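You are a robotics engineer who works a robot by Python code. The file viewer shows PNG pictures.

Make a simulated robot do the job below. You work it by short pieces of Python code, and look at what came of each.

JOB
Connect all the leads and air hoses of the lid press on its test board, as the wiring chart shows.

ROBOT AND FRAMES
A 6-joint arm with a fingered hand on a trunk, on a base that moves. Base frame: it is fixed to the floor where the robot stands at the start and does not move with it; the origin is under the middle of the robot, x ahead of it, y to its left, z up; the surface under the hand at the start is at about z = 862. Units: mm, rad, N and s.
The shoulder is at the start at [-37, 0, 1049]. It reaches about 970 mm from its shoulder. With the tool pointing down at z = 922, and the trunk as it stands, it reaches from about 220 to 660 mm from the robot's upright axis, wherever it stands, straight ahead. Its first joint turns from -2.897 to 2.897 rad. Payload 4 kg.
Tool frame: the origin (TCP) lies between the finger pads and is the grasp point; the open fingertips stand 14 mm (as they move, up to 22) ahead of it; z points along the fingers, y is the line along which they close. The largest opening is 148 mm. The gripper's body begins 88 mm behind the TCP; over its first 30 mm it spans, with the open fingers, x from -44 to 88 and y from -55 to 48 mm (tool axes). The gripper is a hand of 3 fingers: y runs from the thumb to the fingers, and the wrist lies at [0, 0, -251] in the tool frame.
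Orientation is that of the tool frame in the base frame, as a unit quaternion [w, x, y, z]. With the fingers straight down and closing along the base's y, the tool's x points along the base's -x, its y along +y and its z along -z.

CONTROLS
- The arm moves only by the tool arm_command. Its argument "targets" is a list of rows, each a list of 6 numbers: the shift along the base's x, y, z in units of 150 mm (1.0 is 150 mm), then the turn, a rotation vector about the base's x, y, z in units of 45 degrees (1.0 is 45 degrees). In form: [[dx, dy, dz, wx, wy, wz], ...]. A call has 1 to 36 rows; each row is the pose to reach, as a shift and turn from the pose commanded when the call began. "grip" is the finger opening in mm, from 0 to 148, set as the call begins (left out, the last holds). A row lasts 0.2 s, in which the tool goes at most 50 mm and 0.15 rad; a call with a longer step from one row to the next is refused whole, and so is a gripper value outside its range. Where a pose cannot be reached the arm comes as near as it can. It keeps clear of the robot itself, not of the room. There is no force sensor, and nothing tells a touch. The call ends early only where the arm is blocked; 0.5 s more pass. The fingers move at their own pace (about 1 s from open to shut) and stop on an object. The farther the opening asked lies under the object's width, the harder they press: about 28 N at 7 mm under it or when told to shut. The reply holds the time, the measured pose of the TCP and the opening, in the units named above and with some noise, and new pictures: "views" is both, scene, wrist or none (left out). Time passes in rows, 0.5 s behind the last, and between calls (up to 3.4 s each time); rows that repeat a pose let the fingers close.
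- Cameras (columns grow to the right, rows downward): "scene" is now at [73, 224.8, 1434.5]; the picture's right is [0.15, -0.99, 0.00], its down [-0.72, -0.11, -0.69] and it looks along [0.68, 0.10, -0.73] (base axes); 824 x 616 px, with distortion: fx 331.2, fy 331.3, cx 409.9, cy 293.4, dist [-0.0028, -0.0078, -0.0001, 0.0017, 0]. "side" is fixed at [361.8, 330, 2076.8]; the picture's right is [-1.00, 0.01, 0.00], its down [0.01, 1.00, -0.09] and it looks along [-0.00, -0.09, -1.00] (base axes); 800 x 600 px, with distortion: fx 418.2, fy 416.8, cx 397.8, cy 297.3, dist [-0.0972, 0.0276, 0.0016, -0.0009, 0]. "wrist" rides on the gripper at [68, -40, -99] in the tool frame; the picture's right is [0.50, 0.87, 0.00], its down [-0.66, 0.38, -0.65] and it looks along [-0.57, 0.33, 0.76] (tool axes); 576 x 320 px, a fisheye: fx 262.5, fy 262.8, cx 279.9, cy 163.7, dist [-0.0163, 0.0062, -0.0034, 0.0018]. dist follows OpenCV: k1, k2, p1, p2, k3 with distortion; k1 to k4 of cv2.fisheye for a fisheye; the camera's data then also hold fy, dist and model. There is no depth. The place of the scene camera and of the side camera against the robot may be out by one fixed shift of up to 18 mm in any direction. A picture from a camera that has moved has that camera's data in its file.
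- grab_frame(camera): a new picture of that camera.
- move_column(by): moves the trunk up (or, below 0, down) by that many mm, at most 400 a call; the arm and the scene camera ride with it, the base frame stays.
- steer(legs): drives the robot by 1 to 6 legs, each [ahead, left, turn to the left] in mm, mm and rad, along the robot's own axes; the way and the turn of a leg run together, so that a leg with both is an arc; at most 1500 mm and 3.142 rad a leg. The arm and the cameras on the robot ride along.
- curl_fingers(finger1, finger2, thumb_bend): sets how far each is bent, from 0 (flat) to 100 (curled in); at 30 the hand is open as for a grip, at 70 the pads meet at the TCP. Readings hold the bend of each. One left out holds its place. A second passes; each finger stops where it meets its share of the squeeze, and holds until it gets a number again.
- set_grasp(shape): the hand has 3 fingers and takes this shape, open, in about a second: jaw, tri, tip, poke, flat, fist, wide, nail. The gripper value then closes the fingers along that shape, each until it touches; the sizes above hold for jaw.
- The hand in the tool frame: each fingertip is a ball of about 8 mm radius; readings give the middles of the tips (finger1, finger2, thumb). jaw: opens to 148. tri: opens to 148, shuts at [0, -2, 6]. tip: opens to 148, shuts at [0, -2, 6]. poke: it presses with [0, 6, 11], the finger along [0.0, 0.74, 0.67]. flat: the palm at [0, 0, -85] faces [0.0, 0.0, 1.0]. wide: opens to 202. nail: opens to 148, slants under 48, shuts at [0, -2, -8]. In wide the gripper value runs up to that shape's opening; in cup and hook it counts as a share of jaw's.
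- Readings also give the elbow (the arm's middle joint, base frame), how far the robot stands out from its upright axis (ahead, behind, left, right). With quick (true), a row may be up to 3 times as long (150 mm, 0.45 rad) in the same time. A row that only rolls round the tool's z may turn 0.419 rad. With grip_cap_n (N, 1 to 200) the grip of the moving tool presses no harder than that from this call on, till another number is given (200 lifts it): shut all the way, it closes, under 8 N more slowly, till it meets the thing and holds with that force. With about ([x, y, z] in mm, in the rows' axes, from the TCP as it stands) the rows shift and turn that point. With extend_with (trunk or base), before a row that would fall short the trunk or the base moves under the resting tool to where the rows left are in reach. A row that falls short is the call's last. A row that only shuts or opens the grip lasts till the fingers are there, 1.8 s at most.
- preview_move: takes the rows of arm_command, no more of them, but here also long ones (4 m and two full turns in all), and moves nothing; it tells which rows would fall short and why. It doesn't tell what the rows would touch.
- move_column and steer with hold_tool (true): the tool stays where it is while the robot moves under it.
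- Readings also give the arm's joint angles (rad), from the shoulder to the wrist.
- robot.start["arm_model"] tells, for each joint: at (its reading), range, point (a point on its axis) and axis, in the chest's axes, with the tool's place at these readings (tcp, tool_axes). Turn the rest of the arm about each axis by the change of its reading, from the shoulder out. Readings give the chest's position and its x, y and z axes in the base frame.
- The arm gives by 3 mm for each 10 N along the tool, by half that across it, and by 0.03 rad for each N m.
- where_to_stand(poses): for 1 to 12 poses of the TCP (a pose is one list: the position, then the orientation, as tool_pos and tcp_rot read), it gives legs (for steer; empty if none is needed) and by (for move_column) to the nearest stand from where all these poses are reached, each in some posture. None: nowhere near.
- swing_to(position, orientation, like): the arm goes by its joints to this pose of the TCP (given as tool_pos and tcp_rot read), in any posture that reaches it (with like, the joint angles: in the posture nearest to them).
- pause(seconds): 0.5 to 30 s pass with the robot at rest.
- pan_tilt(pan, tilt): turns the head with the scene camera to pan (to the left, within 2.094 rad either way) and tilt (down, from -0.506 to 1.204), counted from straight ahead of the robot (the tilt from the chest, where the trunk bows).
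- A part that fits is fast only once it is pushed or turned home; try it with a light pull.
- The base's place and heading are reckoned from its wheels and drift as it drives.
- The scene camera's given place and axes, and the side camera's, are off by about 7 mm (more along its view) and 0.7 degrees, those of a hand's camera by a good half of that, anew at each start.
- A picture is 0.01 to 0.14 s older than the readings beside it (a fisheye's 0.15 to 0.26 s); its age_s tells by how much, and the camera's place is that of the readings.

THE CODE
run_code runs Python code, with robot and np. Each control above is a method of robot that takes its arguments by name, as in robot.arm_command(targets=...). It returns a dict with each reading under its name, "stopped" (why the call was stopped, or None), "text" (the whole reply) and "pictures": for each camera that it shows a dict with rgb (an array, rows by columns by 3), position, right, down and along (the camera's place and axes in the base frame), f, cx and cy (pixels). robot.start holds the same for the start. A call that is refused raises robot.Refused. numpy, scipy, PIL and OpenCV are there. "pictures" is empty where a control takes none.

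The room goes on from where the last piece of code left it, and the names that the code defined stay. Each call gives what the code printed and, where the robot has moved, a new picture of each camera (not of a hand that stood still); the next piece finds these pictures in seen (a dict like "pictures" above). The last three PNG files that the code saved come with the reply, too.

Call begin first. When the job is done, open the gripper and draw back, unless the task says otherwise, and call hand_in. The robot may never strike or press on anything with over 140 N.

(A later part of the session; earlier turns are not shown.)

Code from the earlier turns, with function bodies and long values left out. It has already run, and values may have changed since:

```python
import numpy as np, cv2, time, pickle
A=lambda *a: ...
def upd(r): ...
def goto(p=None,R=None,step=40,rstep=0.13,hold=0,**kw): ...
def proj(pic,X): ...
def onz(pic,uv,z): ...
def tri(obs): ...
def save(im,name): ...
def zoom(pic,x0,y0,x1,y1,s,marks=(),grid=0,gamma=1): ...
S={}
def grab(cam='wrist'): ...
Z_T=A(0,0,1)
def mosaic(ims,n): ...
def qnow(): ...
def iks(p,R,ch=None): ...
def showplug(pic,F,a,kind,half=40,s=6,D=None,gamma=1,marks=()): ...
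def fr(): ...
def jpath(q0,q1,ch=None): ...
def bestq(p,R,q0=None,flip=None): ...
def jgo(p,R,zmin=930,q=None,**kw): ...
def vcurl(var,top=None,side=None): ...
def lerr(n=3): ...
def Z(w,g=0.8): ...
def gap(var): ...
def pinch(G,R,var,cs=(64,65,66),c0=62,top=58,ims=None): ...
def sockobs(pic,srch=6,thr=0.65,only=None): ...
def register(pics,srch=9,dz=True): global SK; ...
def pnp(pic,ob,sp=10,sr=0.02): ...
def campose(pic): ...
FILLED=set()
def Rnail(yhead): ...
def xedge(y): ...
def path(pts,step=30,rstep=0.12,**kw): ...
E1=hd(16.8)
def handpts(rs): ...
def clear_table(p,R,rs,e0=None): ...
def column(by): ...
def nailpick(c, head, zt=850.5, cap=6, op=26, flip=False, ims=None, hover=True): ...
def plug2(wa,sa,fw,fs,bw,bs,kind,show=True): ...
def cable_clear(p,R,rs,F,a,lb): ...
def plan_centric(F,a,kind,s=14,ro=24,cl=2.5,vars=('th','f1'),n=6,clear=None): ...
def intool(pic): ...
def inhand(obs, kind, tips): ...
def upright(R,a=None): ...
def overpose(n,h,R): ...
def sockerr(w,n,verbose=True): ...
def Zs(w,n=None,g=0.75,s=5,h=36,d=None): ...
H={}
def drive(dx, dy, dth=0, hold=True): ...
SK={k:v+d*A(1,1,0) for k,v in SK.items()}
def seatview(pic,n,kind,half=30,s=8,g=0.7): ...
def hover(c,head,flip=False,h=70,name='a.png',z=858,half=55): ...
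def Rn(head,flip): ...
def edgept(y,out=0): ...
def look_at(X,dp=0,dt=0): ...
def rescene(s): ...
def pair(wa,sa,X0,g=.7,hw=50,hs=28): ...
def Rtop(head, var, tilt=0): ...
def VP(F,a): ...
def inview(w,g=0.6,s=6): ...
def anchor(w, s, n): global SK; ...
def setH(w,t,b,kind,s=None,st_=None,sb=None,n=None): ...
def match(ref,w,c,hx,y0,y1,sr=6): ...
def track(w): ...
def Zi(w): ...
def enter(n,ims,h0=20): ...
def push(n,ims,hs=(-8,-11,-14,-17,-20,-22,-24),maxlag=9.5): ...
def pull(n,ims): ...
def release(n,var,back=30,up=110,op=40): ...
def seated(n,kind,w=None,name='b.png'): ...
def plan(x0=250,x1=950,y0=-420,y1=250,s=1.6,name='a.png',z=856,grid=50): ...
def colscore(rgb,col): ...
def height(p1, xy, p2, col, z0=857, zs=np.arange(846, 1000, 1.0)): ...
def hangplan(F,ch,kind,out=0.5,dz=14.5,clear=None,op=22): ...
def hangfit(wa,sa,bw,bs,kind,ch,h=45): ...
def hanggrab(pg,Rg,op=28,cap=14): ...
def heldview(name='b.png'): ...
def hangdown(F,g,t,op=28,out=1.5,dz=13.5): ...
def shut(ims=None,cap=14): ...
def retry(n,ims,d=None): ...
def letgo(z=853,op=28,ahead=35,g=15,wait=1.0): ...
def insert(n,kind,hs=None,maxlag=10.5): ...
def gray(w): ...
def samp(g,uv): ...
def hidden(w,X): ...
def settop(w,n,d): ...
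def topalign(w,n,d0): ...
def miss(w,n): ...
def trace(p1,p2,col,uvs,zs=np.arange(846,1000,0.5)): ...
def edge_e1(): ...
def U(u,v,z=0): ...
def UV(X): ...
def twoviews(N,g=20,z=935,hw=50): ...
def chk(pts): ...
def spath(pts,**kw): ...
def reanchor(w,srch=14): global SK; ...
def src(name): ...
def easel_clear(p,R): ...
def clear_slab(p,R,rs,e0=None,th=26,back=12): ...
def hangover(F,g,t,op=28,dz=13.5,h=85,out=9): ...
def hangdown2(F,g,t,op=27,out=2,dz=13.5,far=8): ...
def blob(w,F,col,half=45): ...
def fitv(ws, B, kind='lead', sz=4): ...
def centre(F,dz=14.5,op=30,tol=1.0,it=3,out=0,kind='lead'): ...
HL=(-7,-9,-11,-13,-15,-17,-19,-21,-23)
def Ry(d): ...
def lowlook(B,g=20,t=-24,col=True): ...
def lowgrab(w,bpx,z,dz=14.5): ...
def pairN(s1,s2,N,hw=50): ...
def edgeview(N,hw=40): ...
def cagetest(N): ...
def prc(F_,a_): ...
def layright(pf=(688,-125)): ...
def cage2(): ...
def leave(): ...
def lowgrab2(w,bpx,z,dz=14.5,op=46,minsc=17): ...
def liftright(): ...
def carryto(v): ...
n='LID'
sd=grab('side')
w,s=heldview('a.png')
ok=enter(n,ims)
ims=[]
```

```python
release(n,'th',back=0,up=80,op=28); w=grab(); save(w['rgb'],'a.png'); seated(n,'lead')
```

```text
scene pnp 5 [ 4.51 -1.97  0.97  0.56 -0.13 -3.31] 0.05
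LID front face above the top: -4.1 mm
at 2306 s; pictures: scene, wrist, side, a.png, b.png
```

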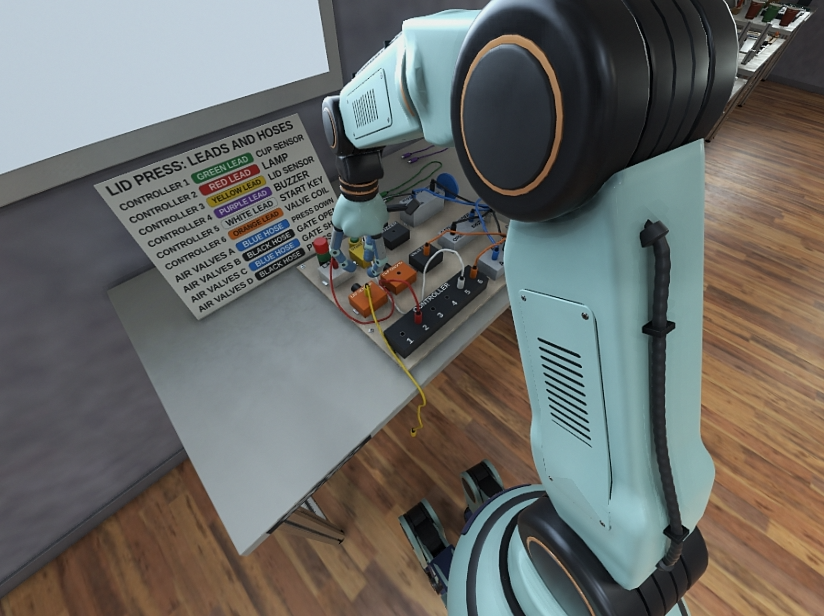

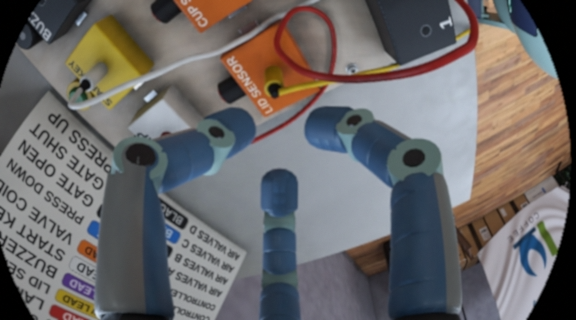

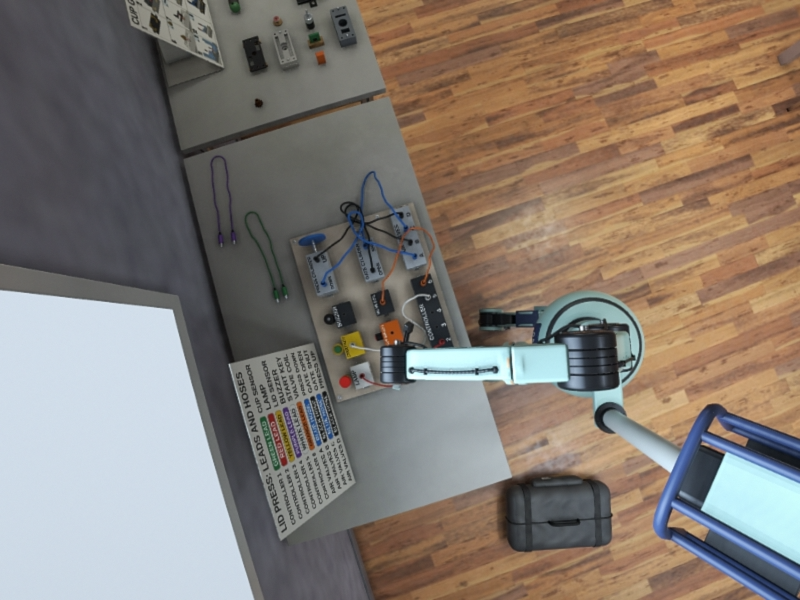

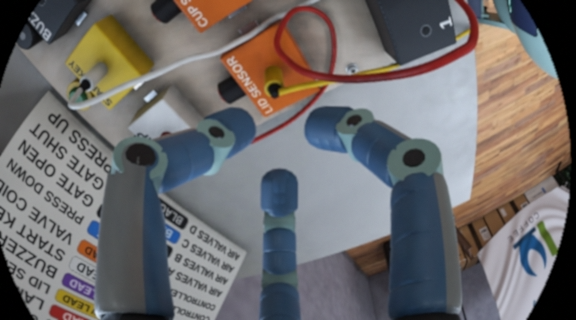

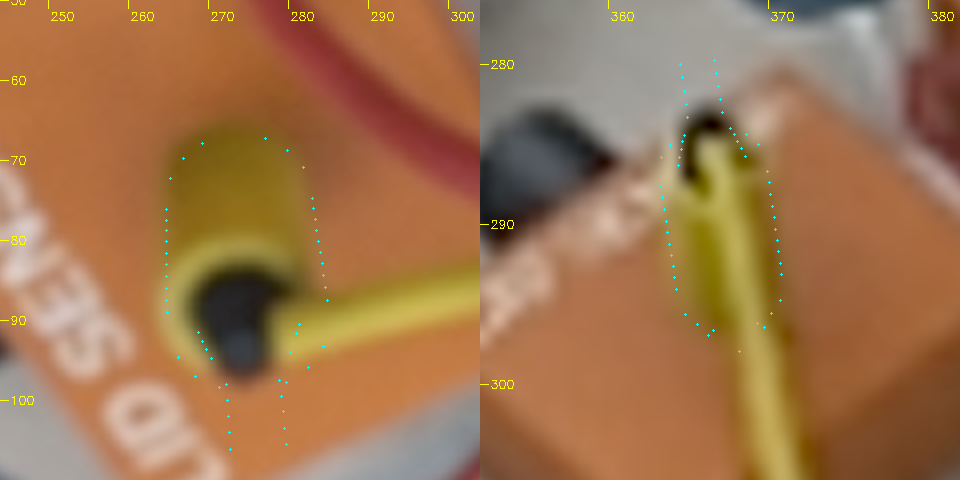

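```python
p=S['cp'].copy()
spath([(p+A(0,0,100),S['cR']),(U(180,230,1110),Rtop(80,'th',-5)),(U(110,170,1110),Rtop(17,'th',-15))],step=35); upd(robot.pause(seconds=6))
s1=rescene(grab('scene'))
drive(-380,-30,hold=False); upd(robot.pause(seconds=3))
s2=rescene(grab('scene'))
pairN(s1,s2,U(-10,360,630),hw=55)
```

```text
scene pnp 5 [ 4.42 -2.04  0.93  0.51 -0.09 -3.26] 0.05
[-491.2, 344.3, 0.007] [-87.3, 235.9, 1109.0] [0.382, -0.112, 0.0, 1.82, 0.26, 1.066, -0.764]
at 2322 s; pictures: scene, wrist, side, a.png
```

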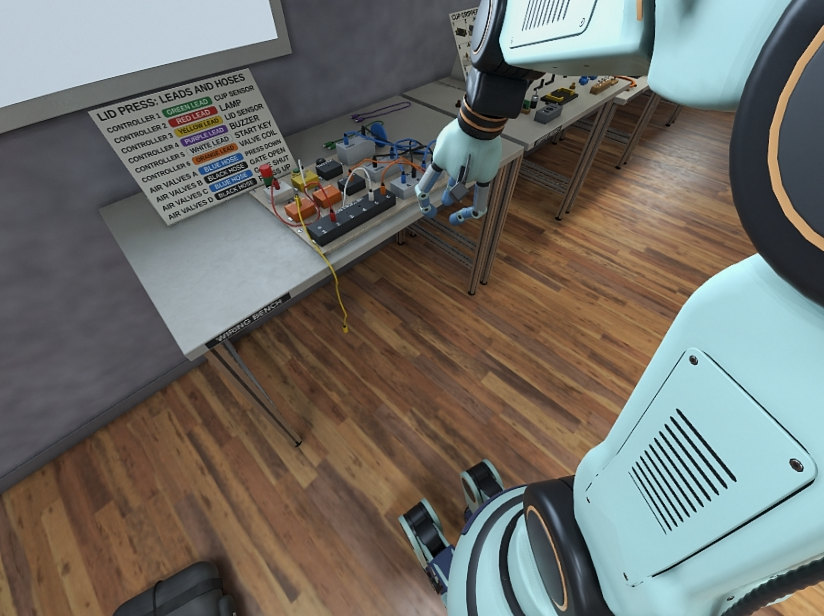

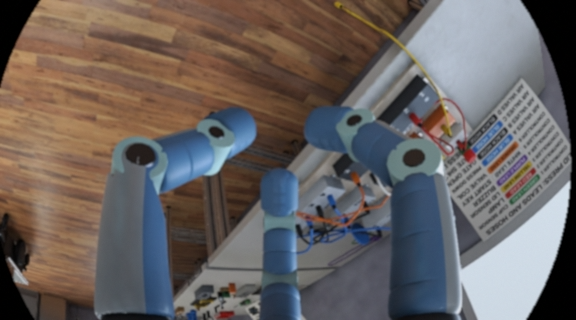

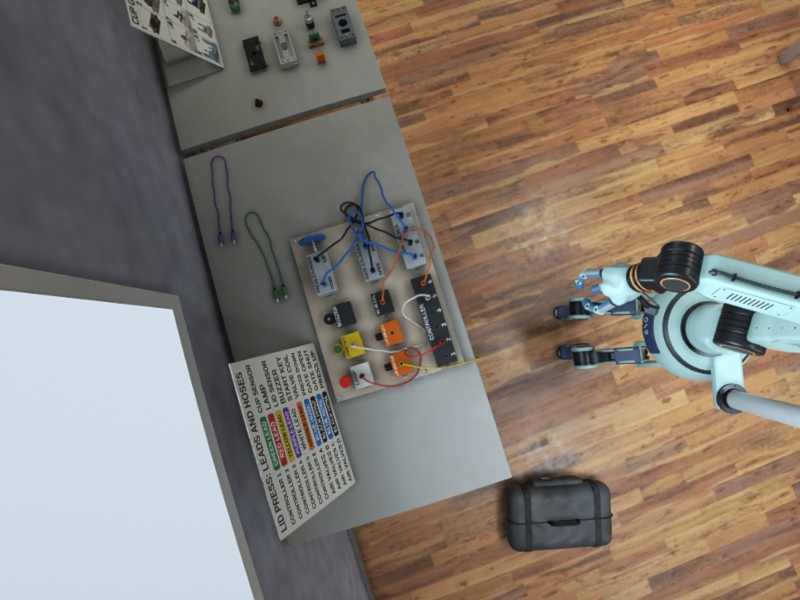

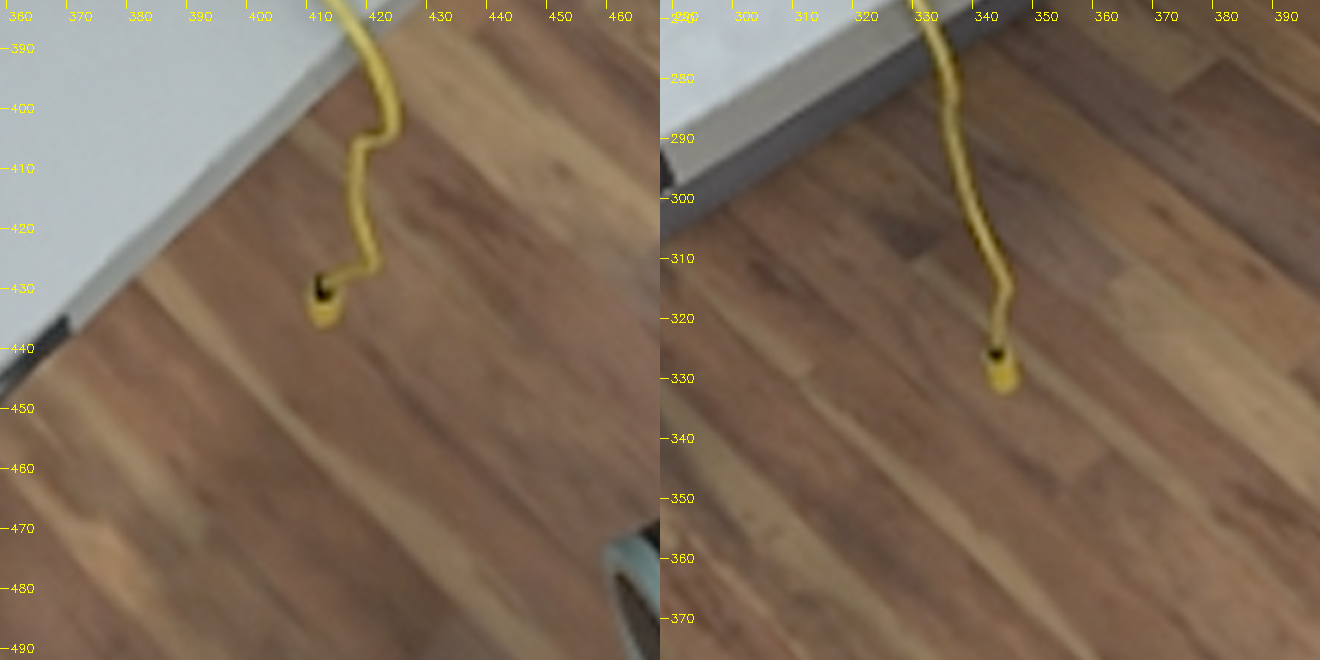

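```python
s2b=dict(s2); s2b['fix']=s1['fix']
for s_ in (s2,s2b):
    B,res=tri([(s1,(412.7,431.3)),(s_,(344.2,326.7))]); K,rk=tri([(s1,(421.5,426)),(s_,(346,314.5))]); print(B,res,UV(B),UV(K),rk)
w=lowlook(B,g=15,t=-32); print(qnow())
```

```text
[154.   405.39 569.78] [5.16 5.16] [ 15.9 343.6 569.8] [ -7.7 339.8 653.7] [4.88 4.88]
[ -72.48  539.77 1438.46] [0. 0.] [-162.1  537.7 1438.5] [-162.1  537.7 1438.5] [0. 0.]
uv [-162.1  537.7 1438.5] clear 99.0
path not ok False -9 9 [-0.39  0.32  0.17 -0.13  1.99  0.02]
Traceback (most recent call last):
  File "code304", line 4, in <module>
    w=lowlook(B,g=15,t=-32); print(qnow())
Stop
at 2322 s; pictures: none, as the robot has not moved
```

```python
s1b=dict(s1); s1b.pop('fix',None)
B,res=tri([(s1b,(412.7,431.3)),(s2,(344.2,326.7))]); print(B,res,UV(B))
w=grab(); print(proj(w,B))
assert 500<B[2]<640 and abs(UV(B)[0])<40
w=lowlook(B,g=15,t=-32); print(qnow())
```

```text
[156.15 409.23 565.34] [0.85 0.85] [ 19.  346.6 565.3]
[[342.66   4.25]]
uv [ 19.  346.6 565.3] clear 65.8
[-534.6, 343.1, 859.9] [-3.0, 314.0]
[array([-0.05,  0.67,  1.68, -1.49, -0.1 ,  1.31]), array([-0.02,  0.54,  1.9 , -0.92, -0.15,  0.72])]
path not ok True 0.48 0.57 [-0.02  0.54  1.9   2.22  0.15 -2.43]
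Traceback (most recent call last):
  File "code305", line 5, in <module>
    w=lowlook(B,g=15,t=-32); print(qnow())
Stop
at 2327 s; pictures: scene, wrist, side
```

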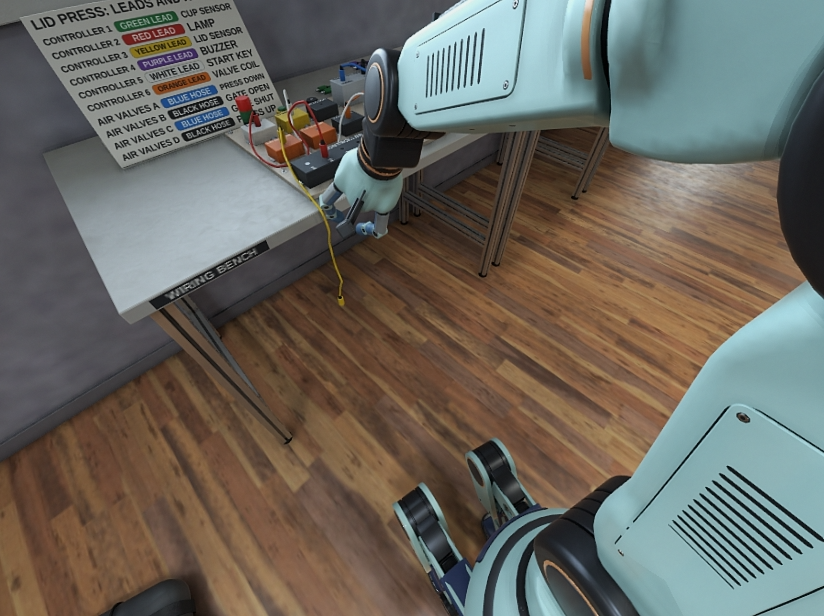

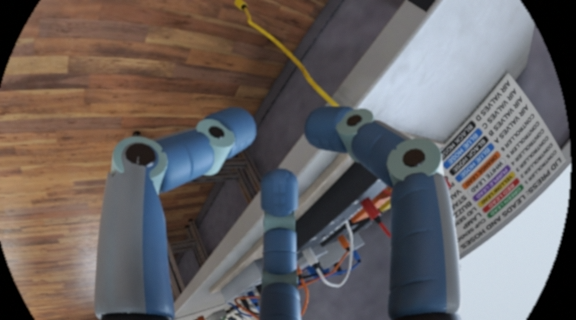

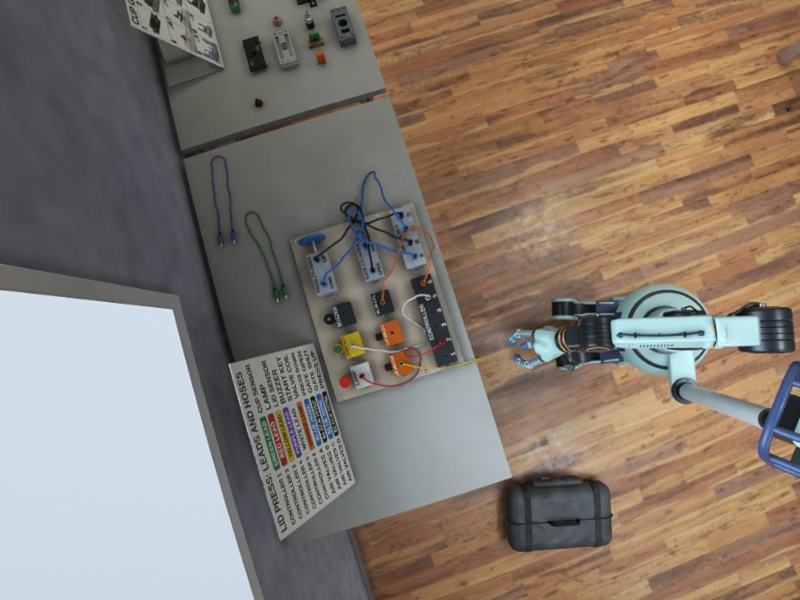

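```python
drive(-80,20)
Rg=Rtop(15,'th',-32); F=B-A(0,0,25); pg=F+A(0,0,14.5)-Rg@(6*Z_T)
print([np.round(sorted(iks(pg+A(0,0,h)-o*E1,Rg),key=lambda q:abs(q[3]))[0],2) for h,o in ((0,0),(25,55))])
w=lowlook(B,g=15,t=-32,col=False); print(qnow())
```

```text
[-572.1, 362.5, 0.012] [30.9, 373.3, 901.2] [0.072, 0.07, 0.0, 1.607, 0.284, 0.707, -0.483]
[array([-0.01,  0.82,  1.32,  0.57,  0.24, -0.76]), array([ 0.02,  0.67,  1.59,  0.98,  0.18, -1.2 ])]
uv [ 19.  346.6 565.3] clear 65.8
[array([-0.01,  0.82,  1.32,  0.56,  0.24, -0.76]), array([ 0.02,  0.67,  1.59,  0.98,  0.18, -1.2 ])]
[ 0.02  0.67  1.58  0.96  0.18 -1.18]
at 2335 s; pictures: scene, wrist, side, a.png
```

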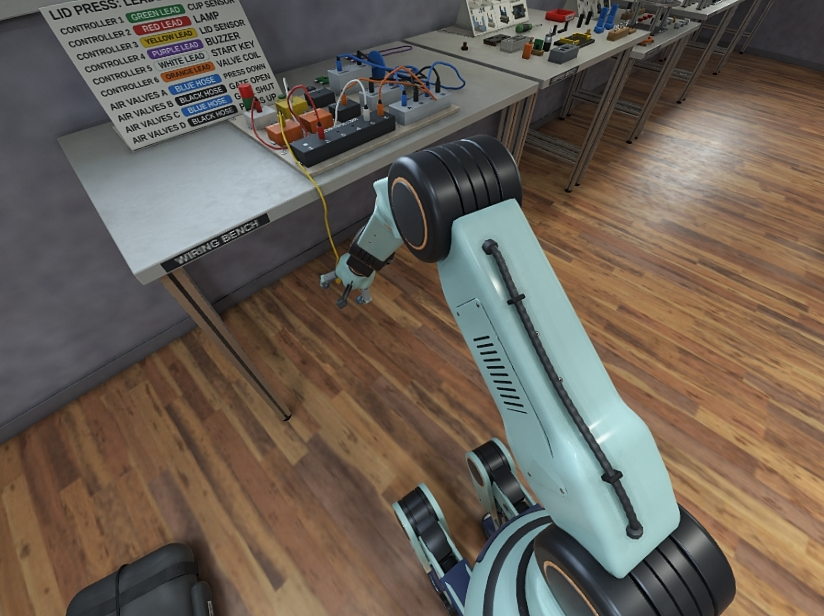

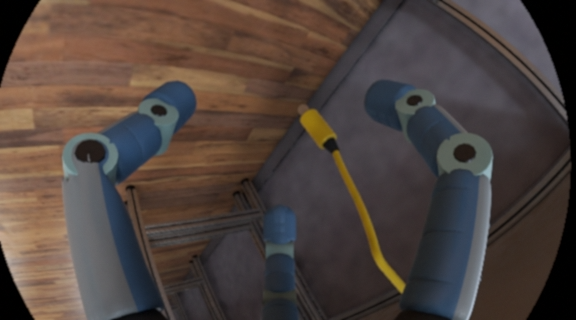

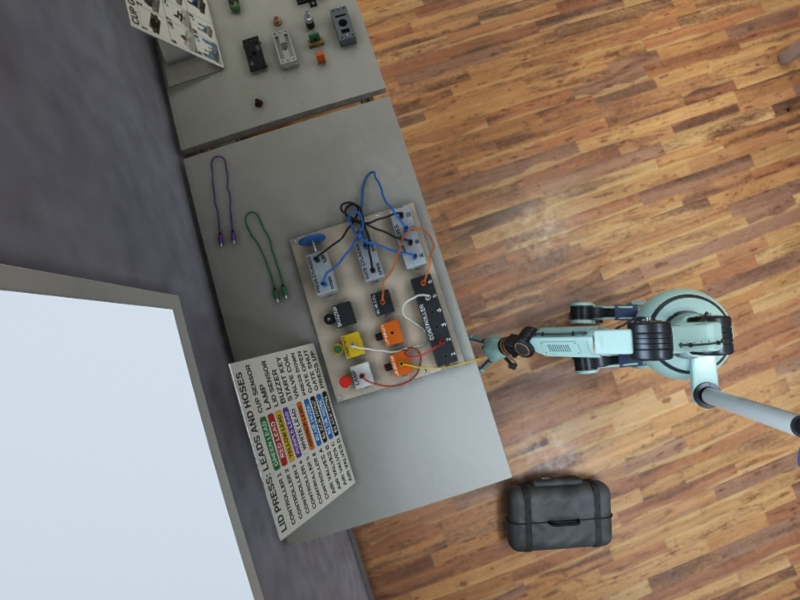

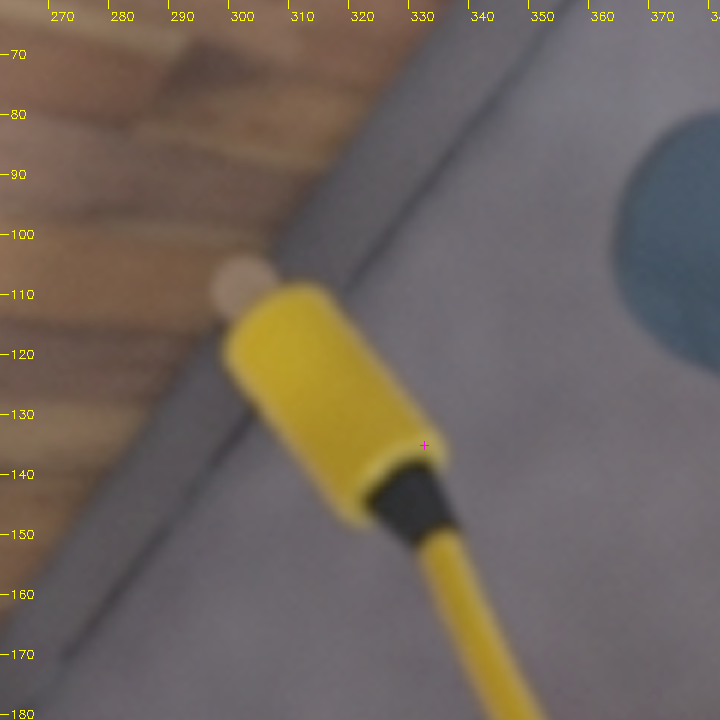

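```python
src('lowgrab2'); src('lowlook'); src('shut')
print(S['cp'], S['r'].keys())
```

```text
[100.42 392.51 584.93] dict_keys(['stopped', 'text', 'clock', 'tool_pos', 'tcp_rot', 'grip_width', 'shape', 'bend', 'fingertips', 'joint angles', 'elbow', "joints allow a turn about the tool's z of", 'trunk travel left (down, up)', 'robot x, y, heading', 'stands out', 'chest position', 'chest axes', 'head pan, tilt', 'pictures'])
at 2335 s; pictures: none, as the robot has not moved
```

```python
import inspect,glob,os
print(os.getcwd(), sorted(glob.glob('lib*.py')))
for n in ['lowgrab2','lowlook','shut']:
    r=src(n)
    print(r)
```

```text
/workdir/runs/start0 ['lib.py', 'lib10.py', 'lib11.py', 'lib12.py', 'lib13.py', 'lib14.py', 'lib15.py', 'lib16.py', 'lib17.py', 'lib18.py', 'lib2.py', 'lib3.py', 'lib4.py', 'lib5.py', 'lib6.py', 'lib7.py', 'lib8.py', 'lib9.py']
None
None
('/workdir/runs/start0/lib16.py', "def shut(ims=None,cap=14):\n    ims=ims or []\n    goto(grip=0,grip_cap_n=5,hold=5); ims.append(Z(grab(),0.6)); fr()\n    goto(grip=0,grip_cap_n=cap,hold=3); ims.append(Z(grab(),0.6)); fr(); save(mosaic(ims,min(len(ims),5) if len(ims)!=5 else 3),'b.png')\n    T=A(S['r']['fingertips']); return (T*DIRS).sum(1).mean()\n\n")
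at 2335 s; pictures: none, as the robot has not moved
```

```python
F=lowgrab2(w,(328.3,141.7),566)
```

```text
[154.8  404.2  541.84] 44 [ 16.3 342.2 541.8]
clear 67.7
30 [156.56 402.76 541.19] 34 tool [-1.   25.87 23.7 ]
12 [157.14 403.39 541.14] 36 tool [ 0.99 11.17 13.  ]
4 [166.44 403.52 536.84] 10 tool [-1.34  6.84 16.07]
doubtful fit
at 2339 s; pictures: scene, wrist, side, a.png
```

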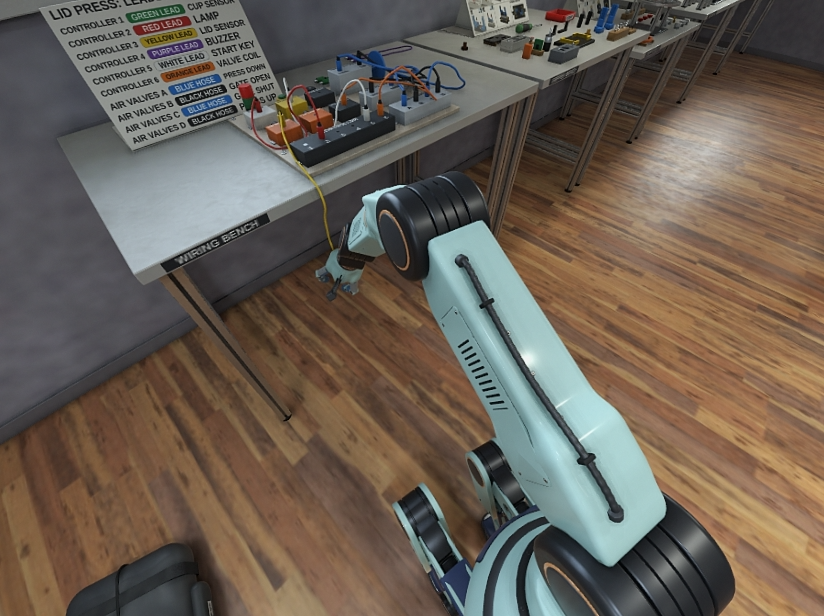

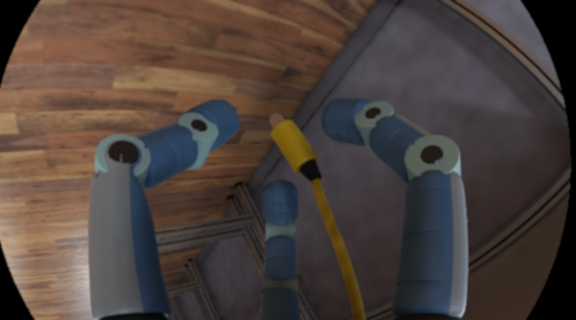

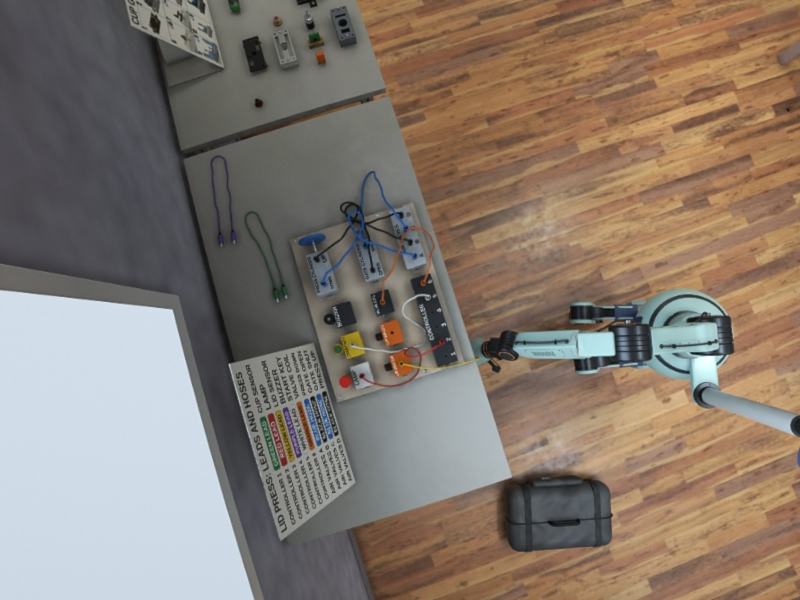

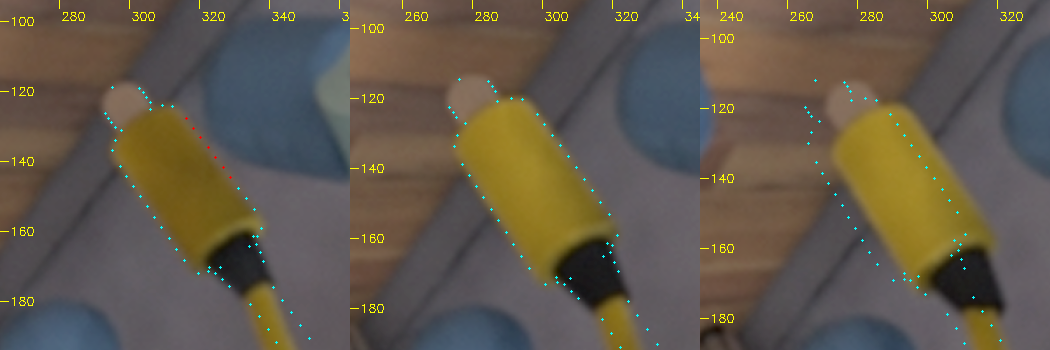

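```python
upd(robot.pause(seconds=2)); w=grab()
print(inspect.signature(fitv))
for z in (560,564,568,572):
    F,a,sc=fitv([w],onz(w,(307,166),z)); print(z,F,sc,'tool',S['R'].T@(F+A(0,0,14.5)-S['p']))
save(np.hstack([zoom(w,200,80,380,260,4,grid=10,gamma=0.7)]),'a.png')
s=grab('scene'); save(zoom(s,280,170,420,320,6,grid=20),'b.png')
```

```text
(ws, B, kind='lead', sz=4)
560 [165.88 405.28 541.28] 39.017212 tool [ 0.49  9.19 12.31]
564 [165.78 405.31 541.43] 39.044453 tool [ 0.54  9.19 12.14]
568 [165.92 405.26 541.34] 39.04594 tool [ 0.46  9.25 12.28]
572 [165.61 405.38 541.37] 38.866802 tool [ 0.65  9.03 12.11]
at 2341 s; pictures: scene, wrist, side, a.png, b.png
```

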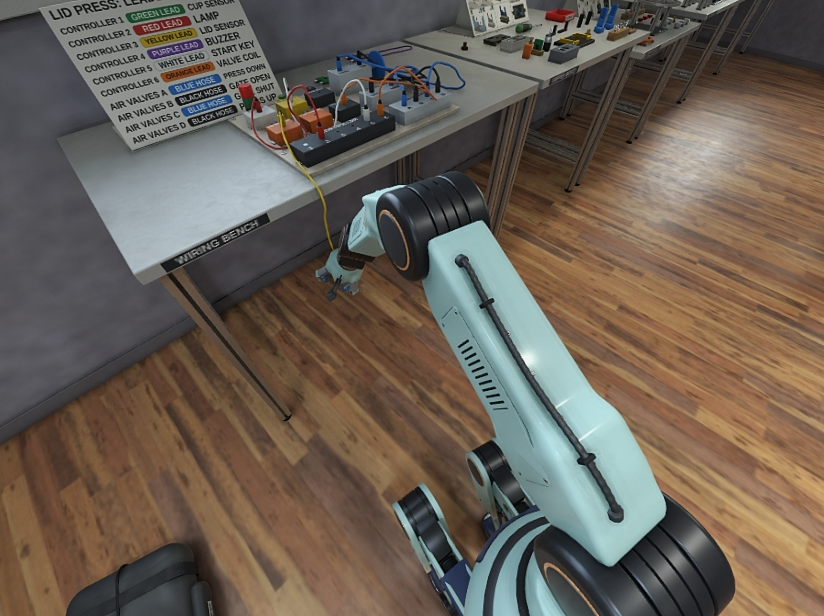

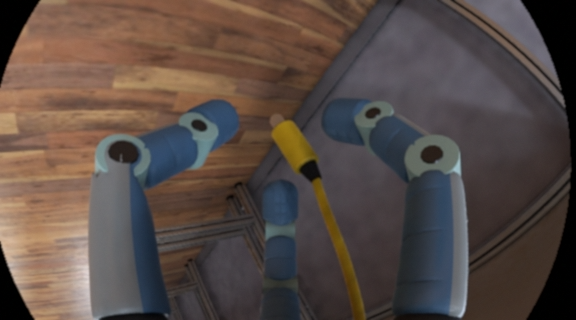

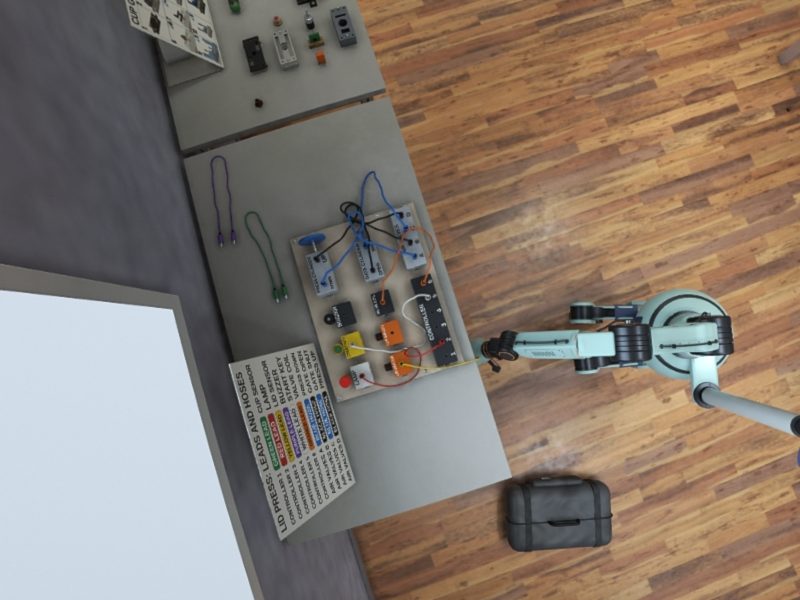

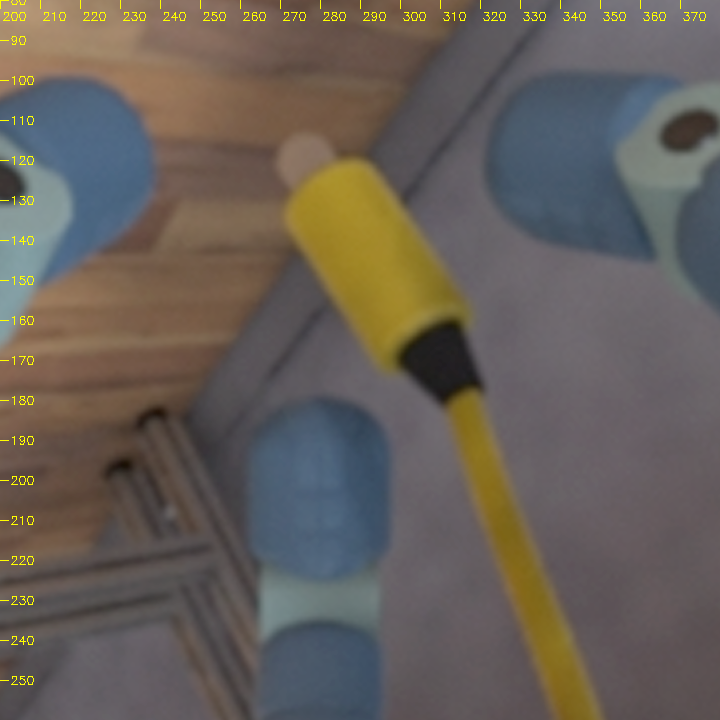

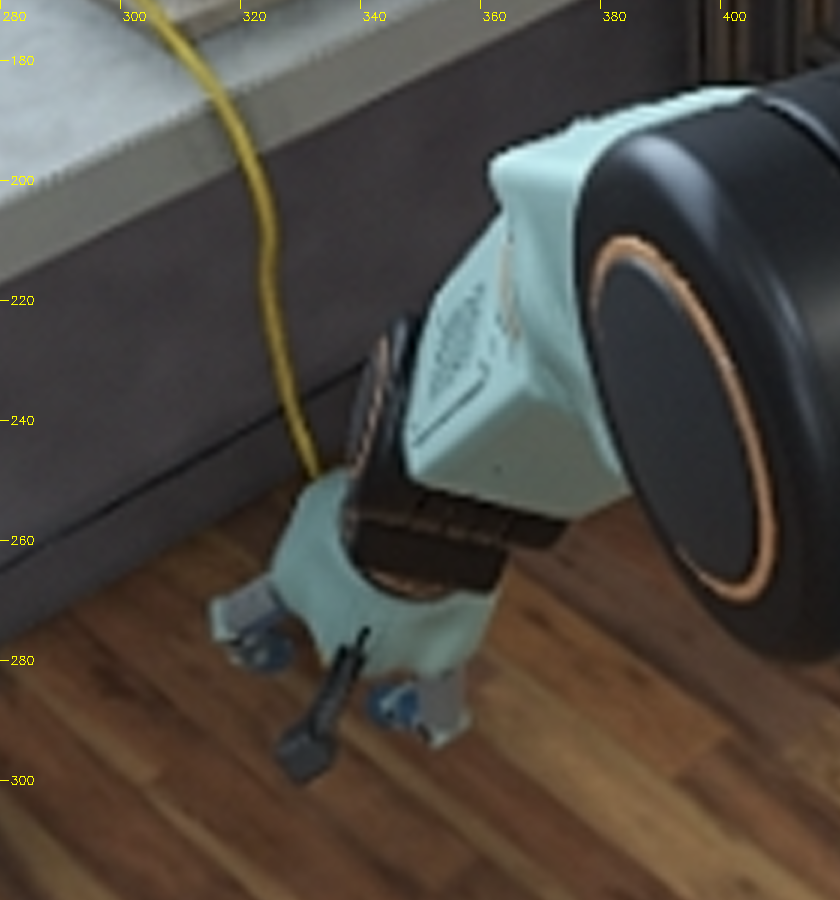

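```python
Rg=Rtop(15,'th',-39); p=S['cp'].copy()
print(clear_slab(p+8*E1,Rg,[30]*3,back=200))
if chk([(p,Rg)]):
    spath([(p,Rg)],step=4); goto(hold=4); upd(robot.pause(seconds=1.5)); w=grab()
    F,a,sc=fitv([w],F+A(0,0,25)-5*E1,sz=6); print(F,sc,'tool',S['R'].T@(F+A(0,0,14.5)-S['p']))
    save(showplug(w,F,a,'lead',half=60,s=4,gamma=0.7),'a.png')
print(S['r']['joint angles'])
```

```text
92.19325748055661
path not ok True 1.12 1.06 [ 0.02  0.8   1.44  1.64  0.17 -1.85]
[0.003, 0.817, 0.0, 1.33, 0.583, 0.248, -0.785]
at 2341 s; pictures: none, as the robot has not moved
```

```python
p=S['cp'].copy()
for t in (-33,-34,-35,-36,-37,-38):
    spath([(p,Rtop(15,'th',t))],step=4)
goto(hold=4); upd(robot.pause(seconds=1.5)); w=grab()
F,a,sc=fitv([w],F+A(0,0,25)-5*E1,sz=6); print(F,sc,'tool',S['R'].T@(F+A(0,0,14.5)-S['p']))
save(showplug(w,F,a,'lead',half=60,s=4,gamma=0.7),'a.png')
print(S['r']['joint angles'])
```

```text
[156.64 402.85 541.43] 33.765793 tool [0.79 0.5  7.48]
[0.012, 0.803, 0.0, 1.428, 1.471, 0.164, -1.677]
at 2347 s; pictures: scene, wrist, side, a.png
```

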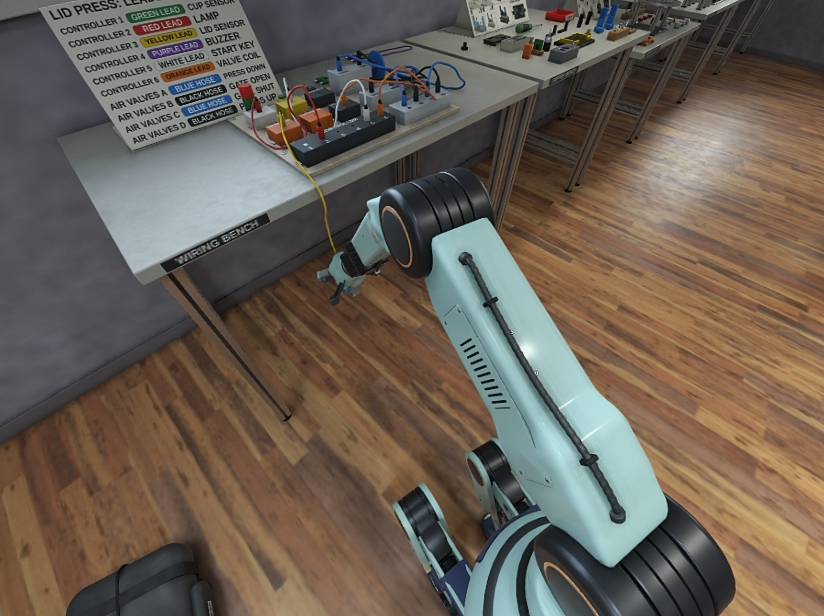

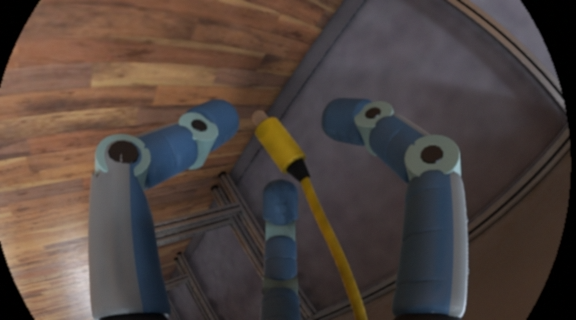

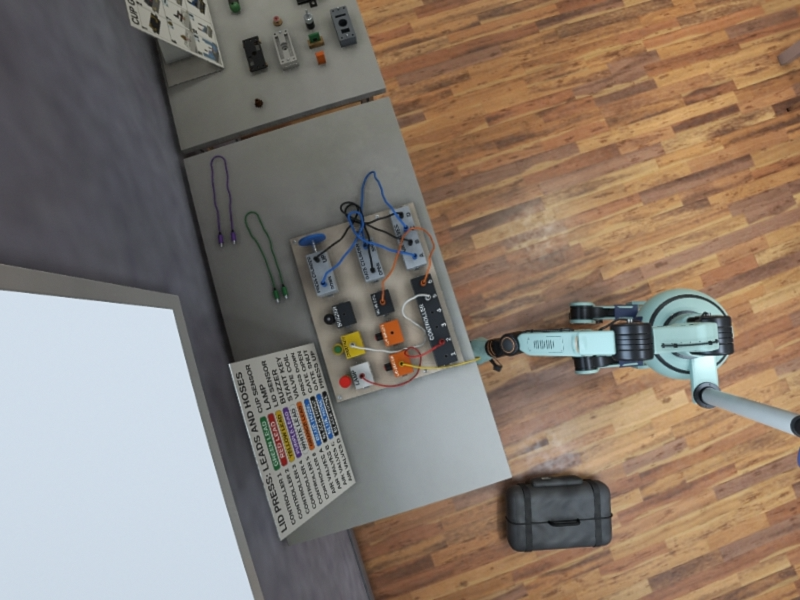

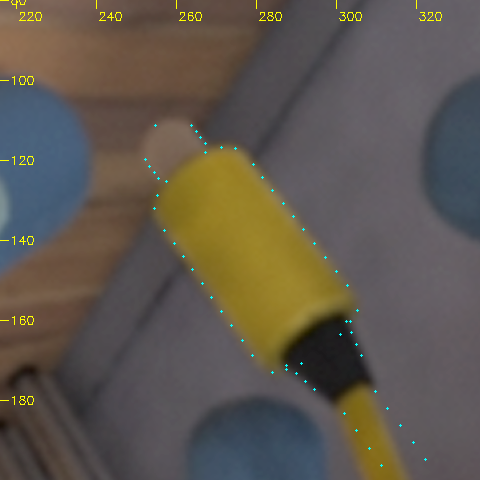

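```python
d=F+A(0,0,15)-(S['p']+S['R']@(6*Z_T)); print(d)
goto(S['cp']+d*0.8,step=3,hold=2); goto(grip=28,hold=3); r_=shut([Z(grab(),0.6)]); print('r',r_)
```

```text
[ 1.06  1.1  -0.35]
r [13.47 14.36  9.7 ] z [6.  5.5 6.2] bend [67.0, 67.0, 68.0] world z [561.21 561.47 550.63]
r [13.48 12.48  9.4 ] z [6.3 5.5 5.5] bend [67.0, 68.0, 68.0] world z [560.67 561.28 551.36]
r 11.787266666666666
at 2352 s; pictures: scene, wrist, side, b.png
```

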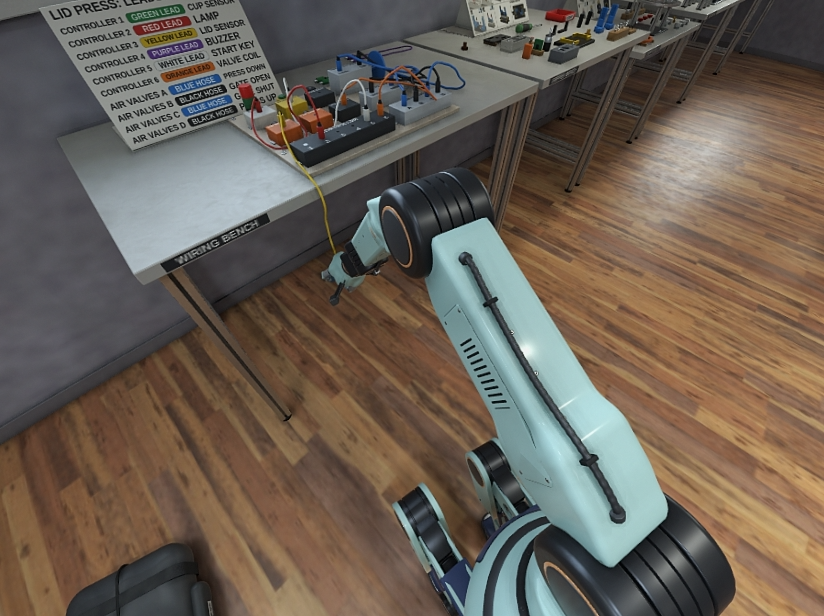

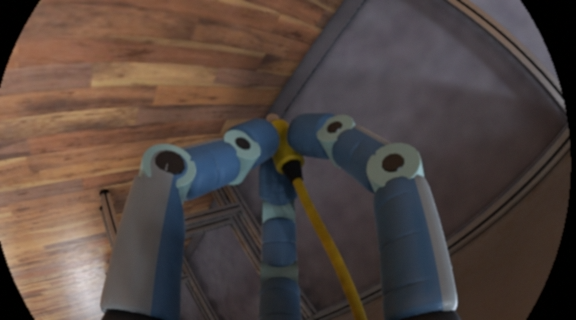

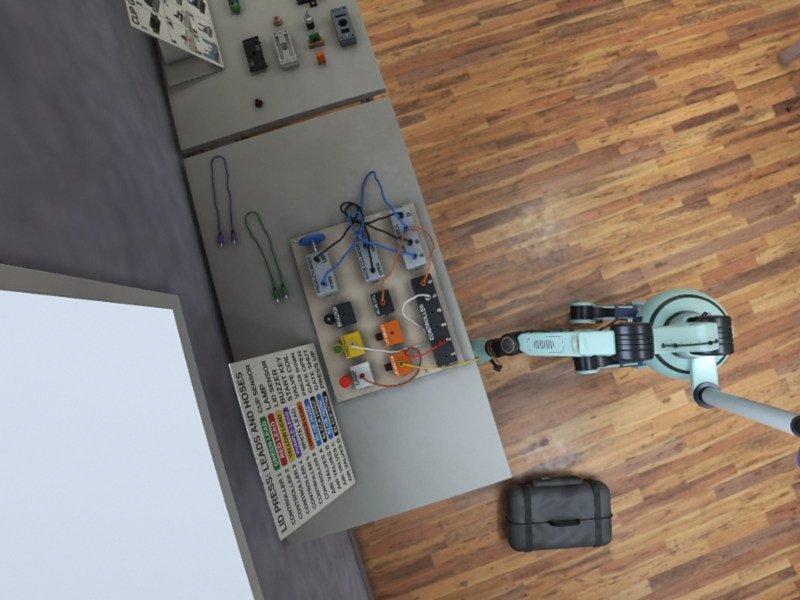

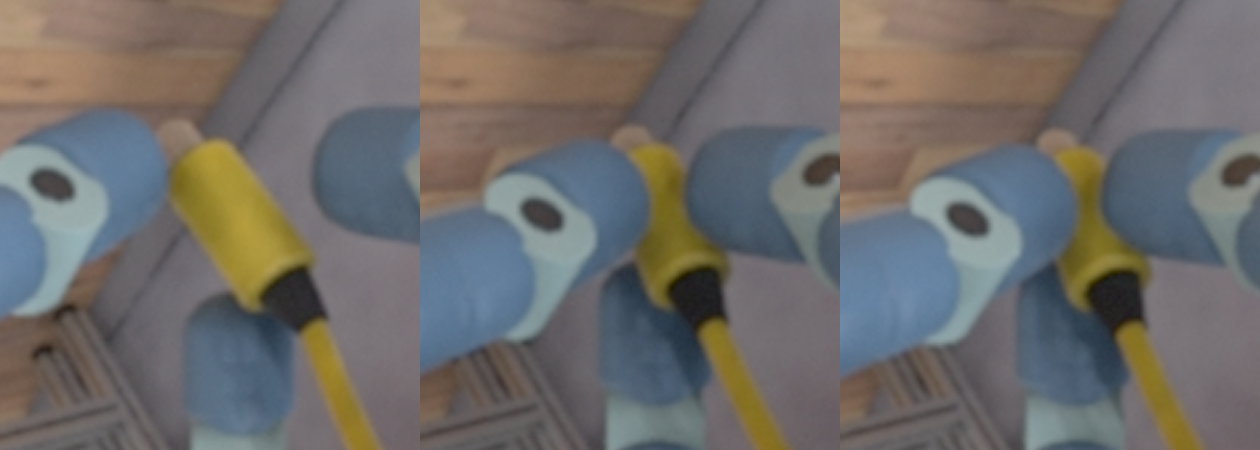

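```python
for t in (-37,-36,-35,-34,-33,-32,-30,-28):
    spath([(S['cp']+A(0,0,3)-2.5*E1,Rtop(15,'th',t))],step=6)
v0=UV(S['p'])[1]; print(UV(S['p']),S['r']['joint angles'])
pts=[(U(-50,v0,620),Rtop(15,'th',-22)),(U(-100,v0,740),Rtop(15,'th',-16)),(U(-110,v0,880),Rtop(15,'th',-12)),(U(-70,v0,1000),Rtop(15,'th',-12))]
spath(pts,step=14); goto(hold=2); fr()
```

```text
[ -7.7 341.8 583.5] [0.003, 0.749, 0.0, 1.37, 0.38, 0.325, -0.588]
r [12.98 13.37  8.8 ] z [5.  7.  5.3] bend [67.0, 68.0, 68.0] world z [997.05 995.09 993.49]
at 2366 s; pictures: scene, wrist, side
```

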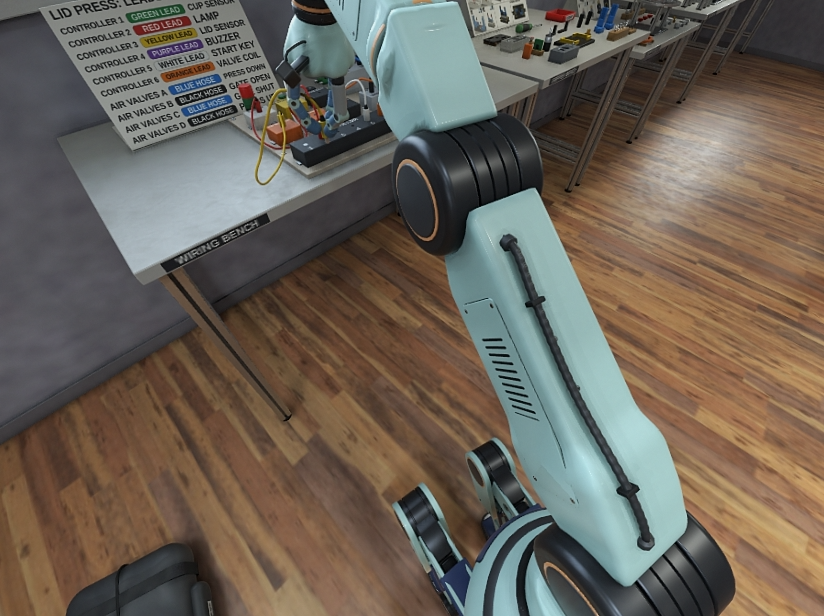

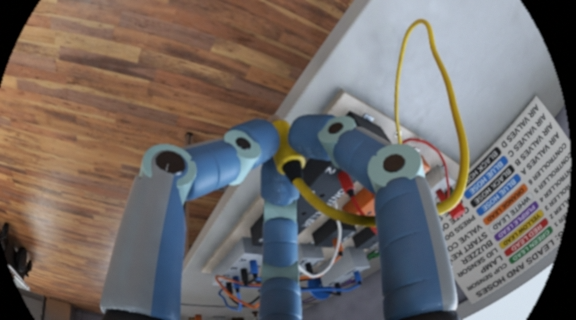

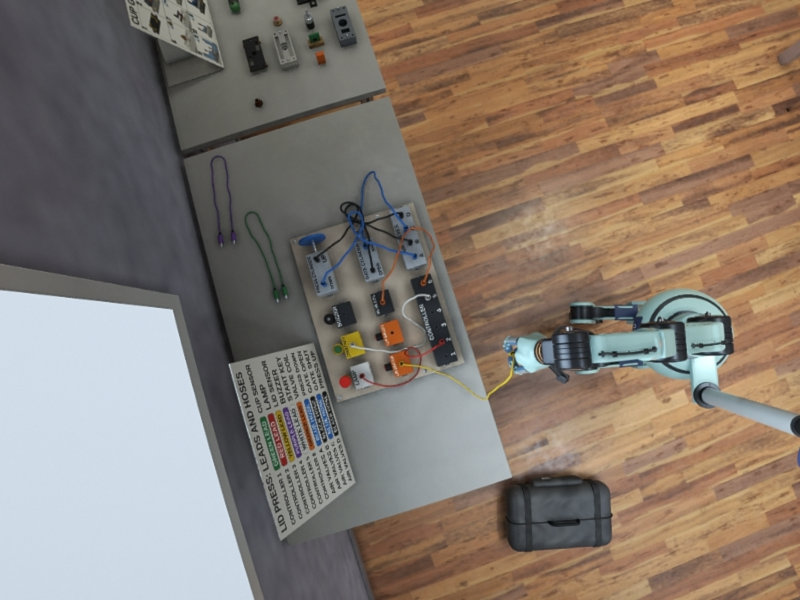

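```python
column(S['r']['trunk travel left (down, up)'][1]-118)
print(UV(S['p']),S['r']['robot x, y, heading'],S['r']['trunk travel left (down, up)'])
spath([(U(10,v0,1060),Rtop(15,'th',-12))],step=14)
print(SK['C3'],UV(SK['C3']),FILLED)
for n in ['insert','enter','push','pull','release','setH','heldview']:
    r=src(n); print(r[1] if r else (n,'?'))
```

```text
[-639.9, 362.7, 1053.5] [-199.0, 118.0]
[-68.6 341.6 998.8] [-572.2, 362.5, 0.012] [-199.0, 118.0]
path not ok False -9 9 [-0.03  0.93  0.24  0.04  1.59 -0.22]
Traceback (most recent call last):
  File "code316", line 3, in <module>
    spath([(U(10,v0,1060),Rtop(15,'th',-12))],step=14)
    ~~~~~^^^^^^^^^^^^^^^^^^^^^^^^^^^^^^^^^^^^^^^^^^^^^
Stop
at 2369 s; pictures: scene, wrist, side
```

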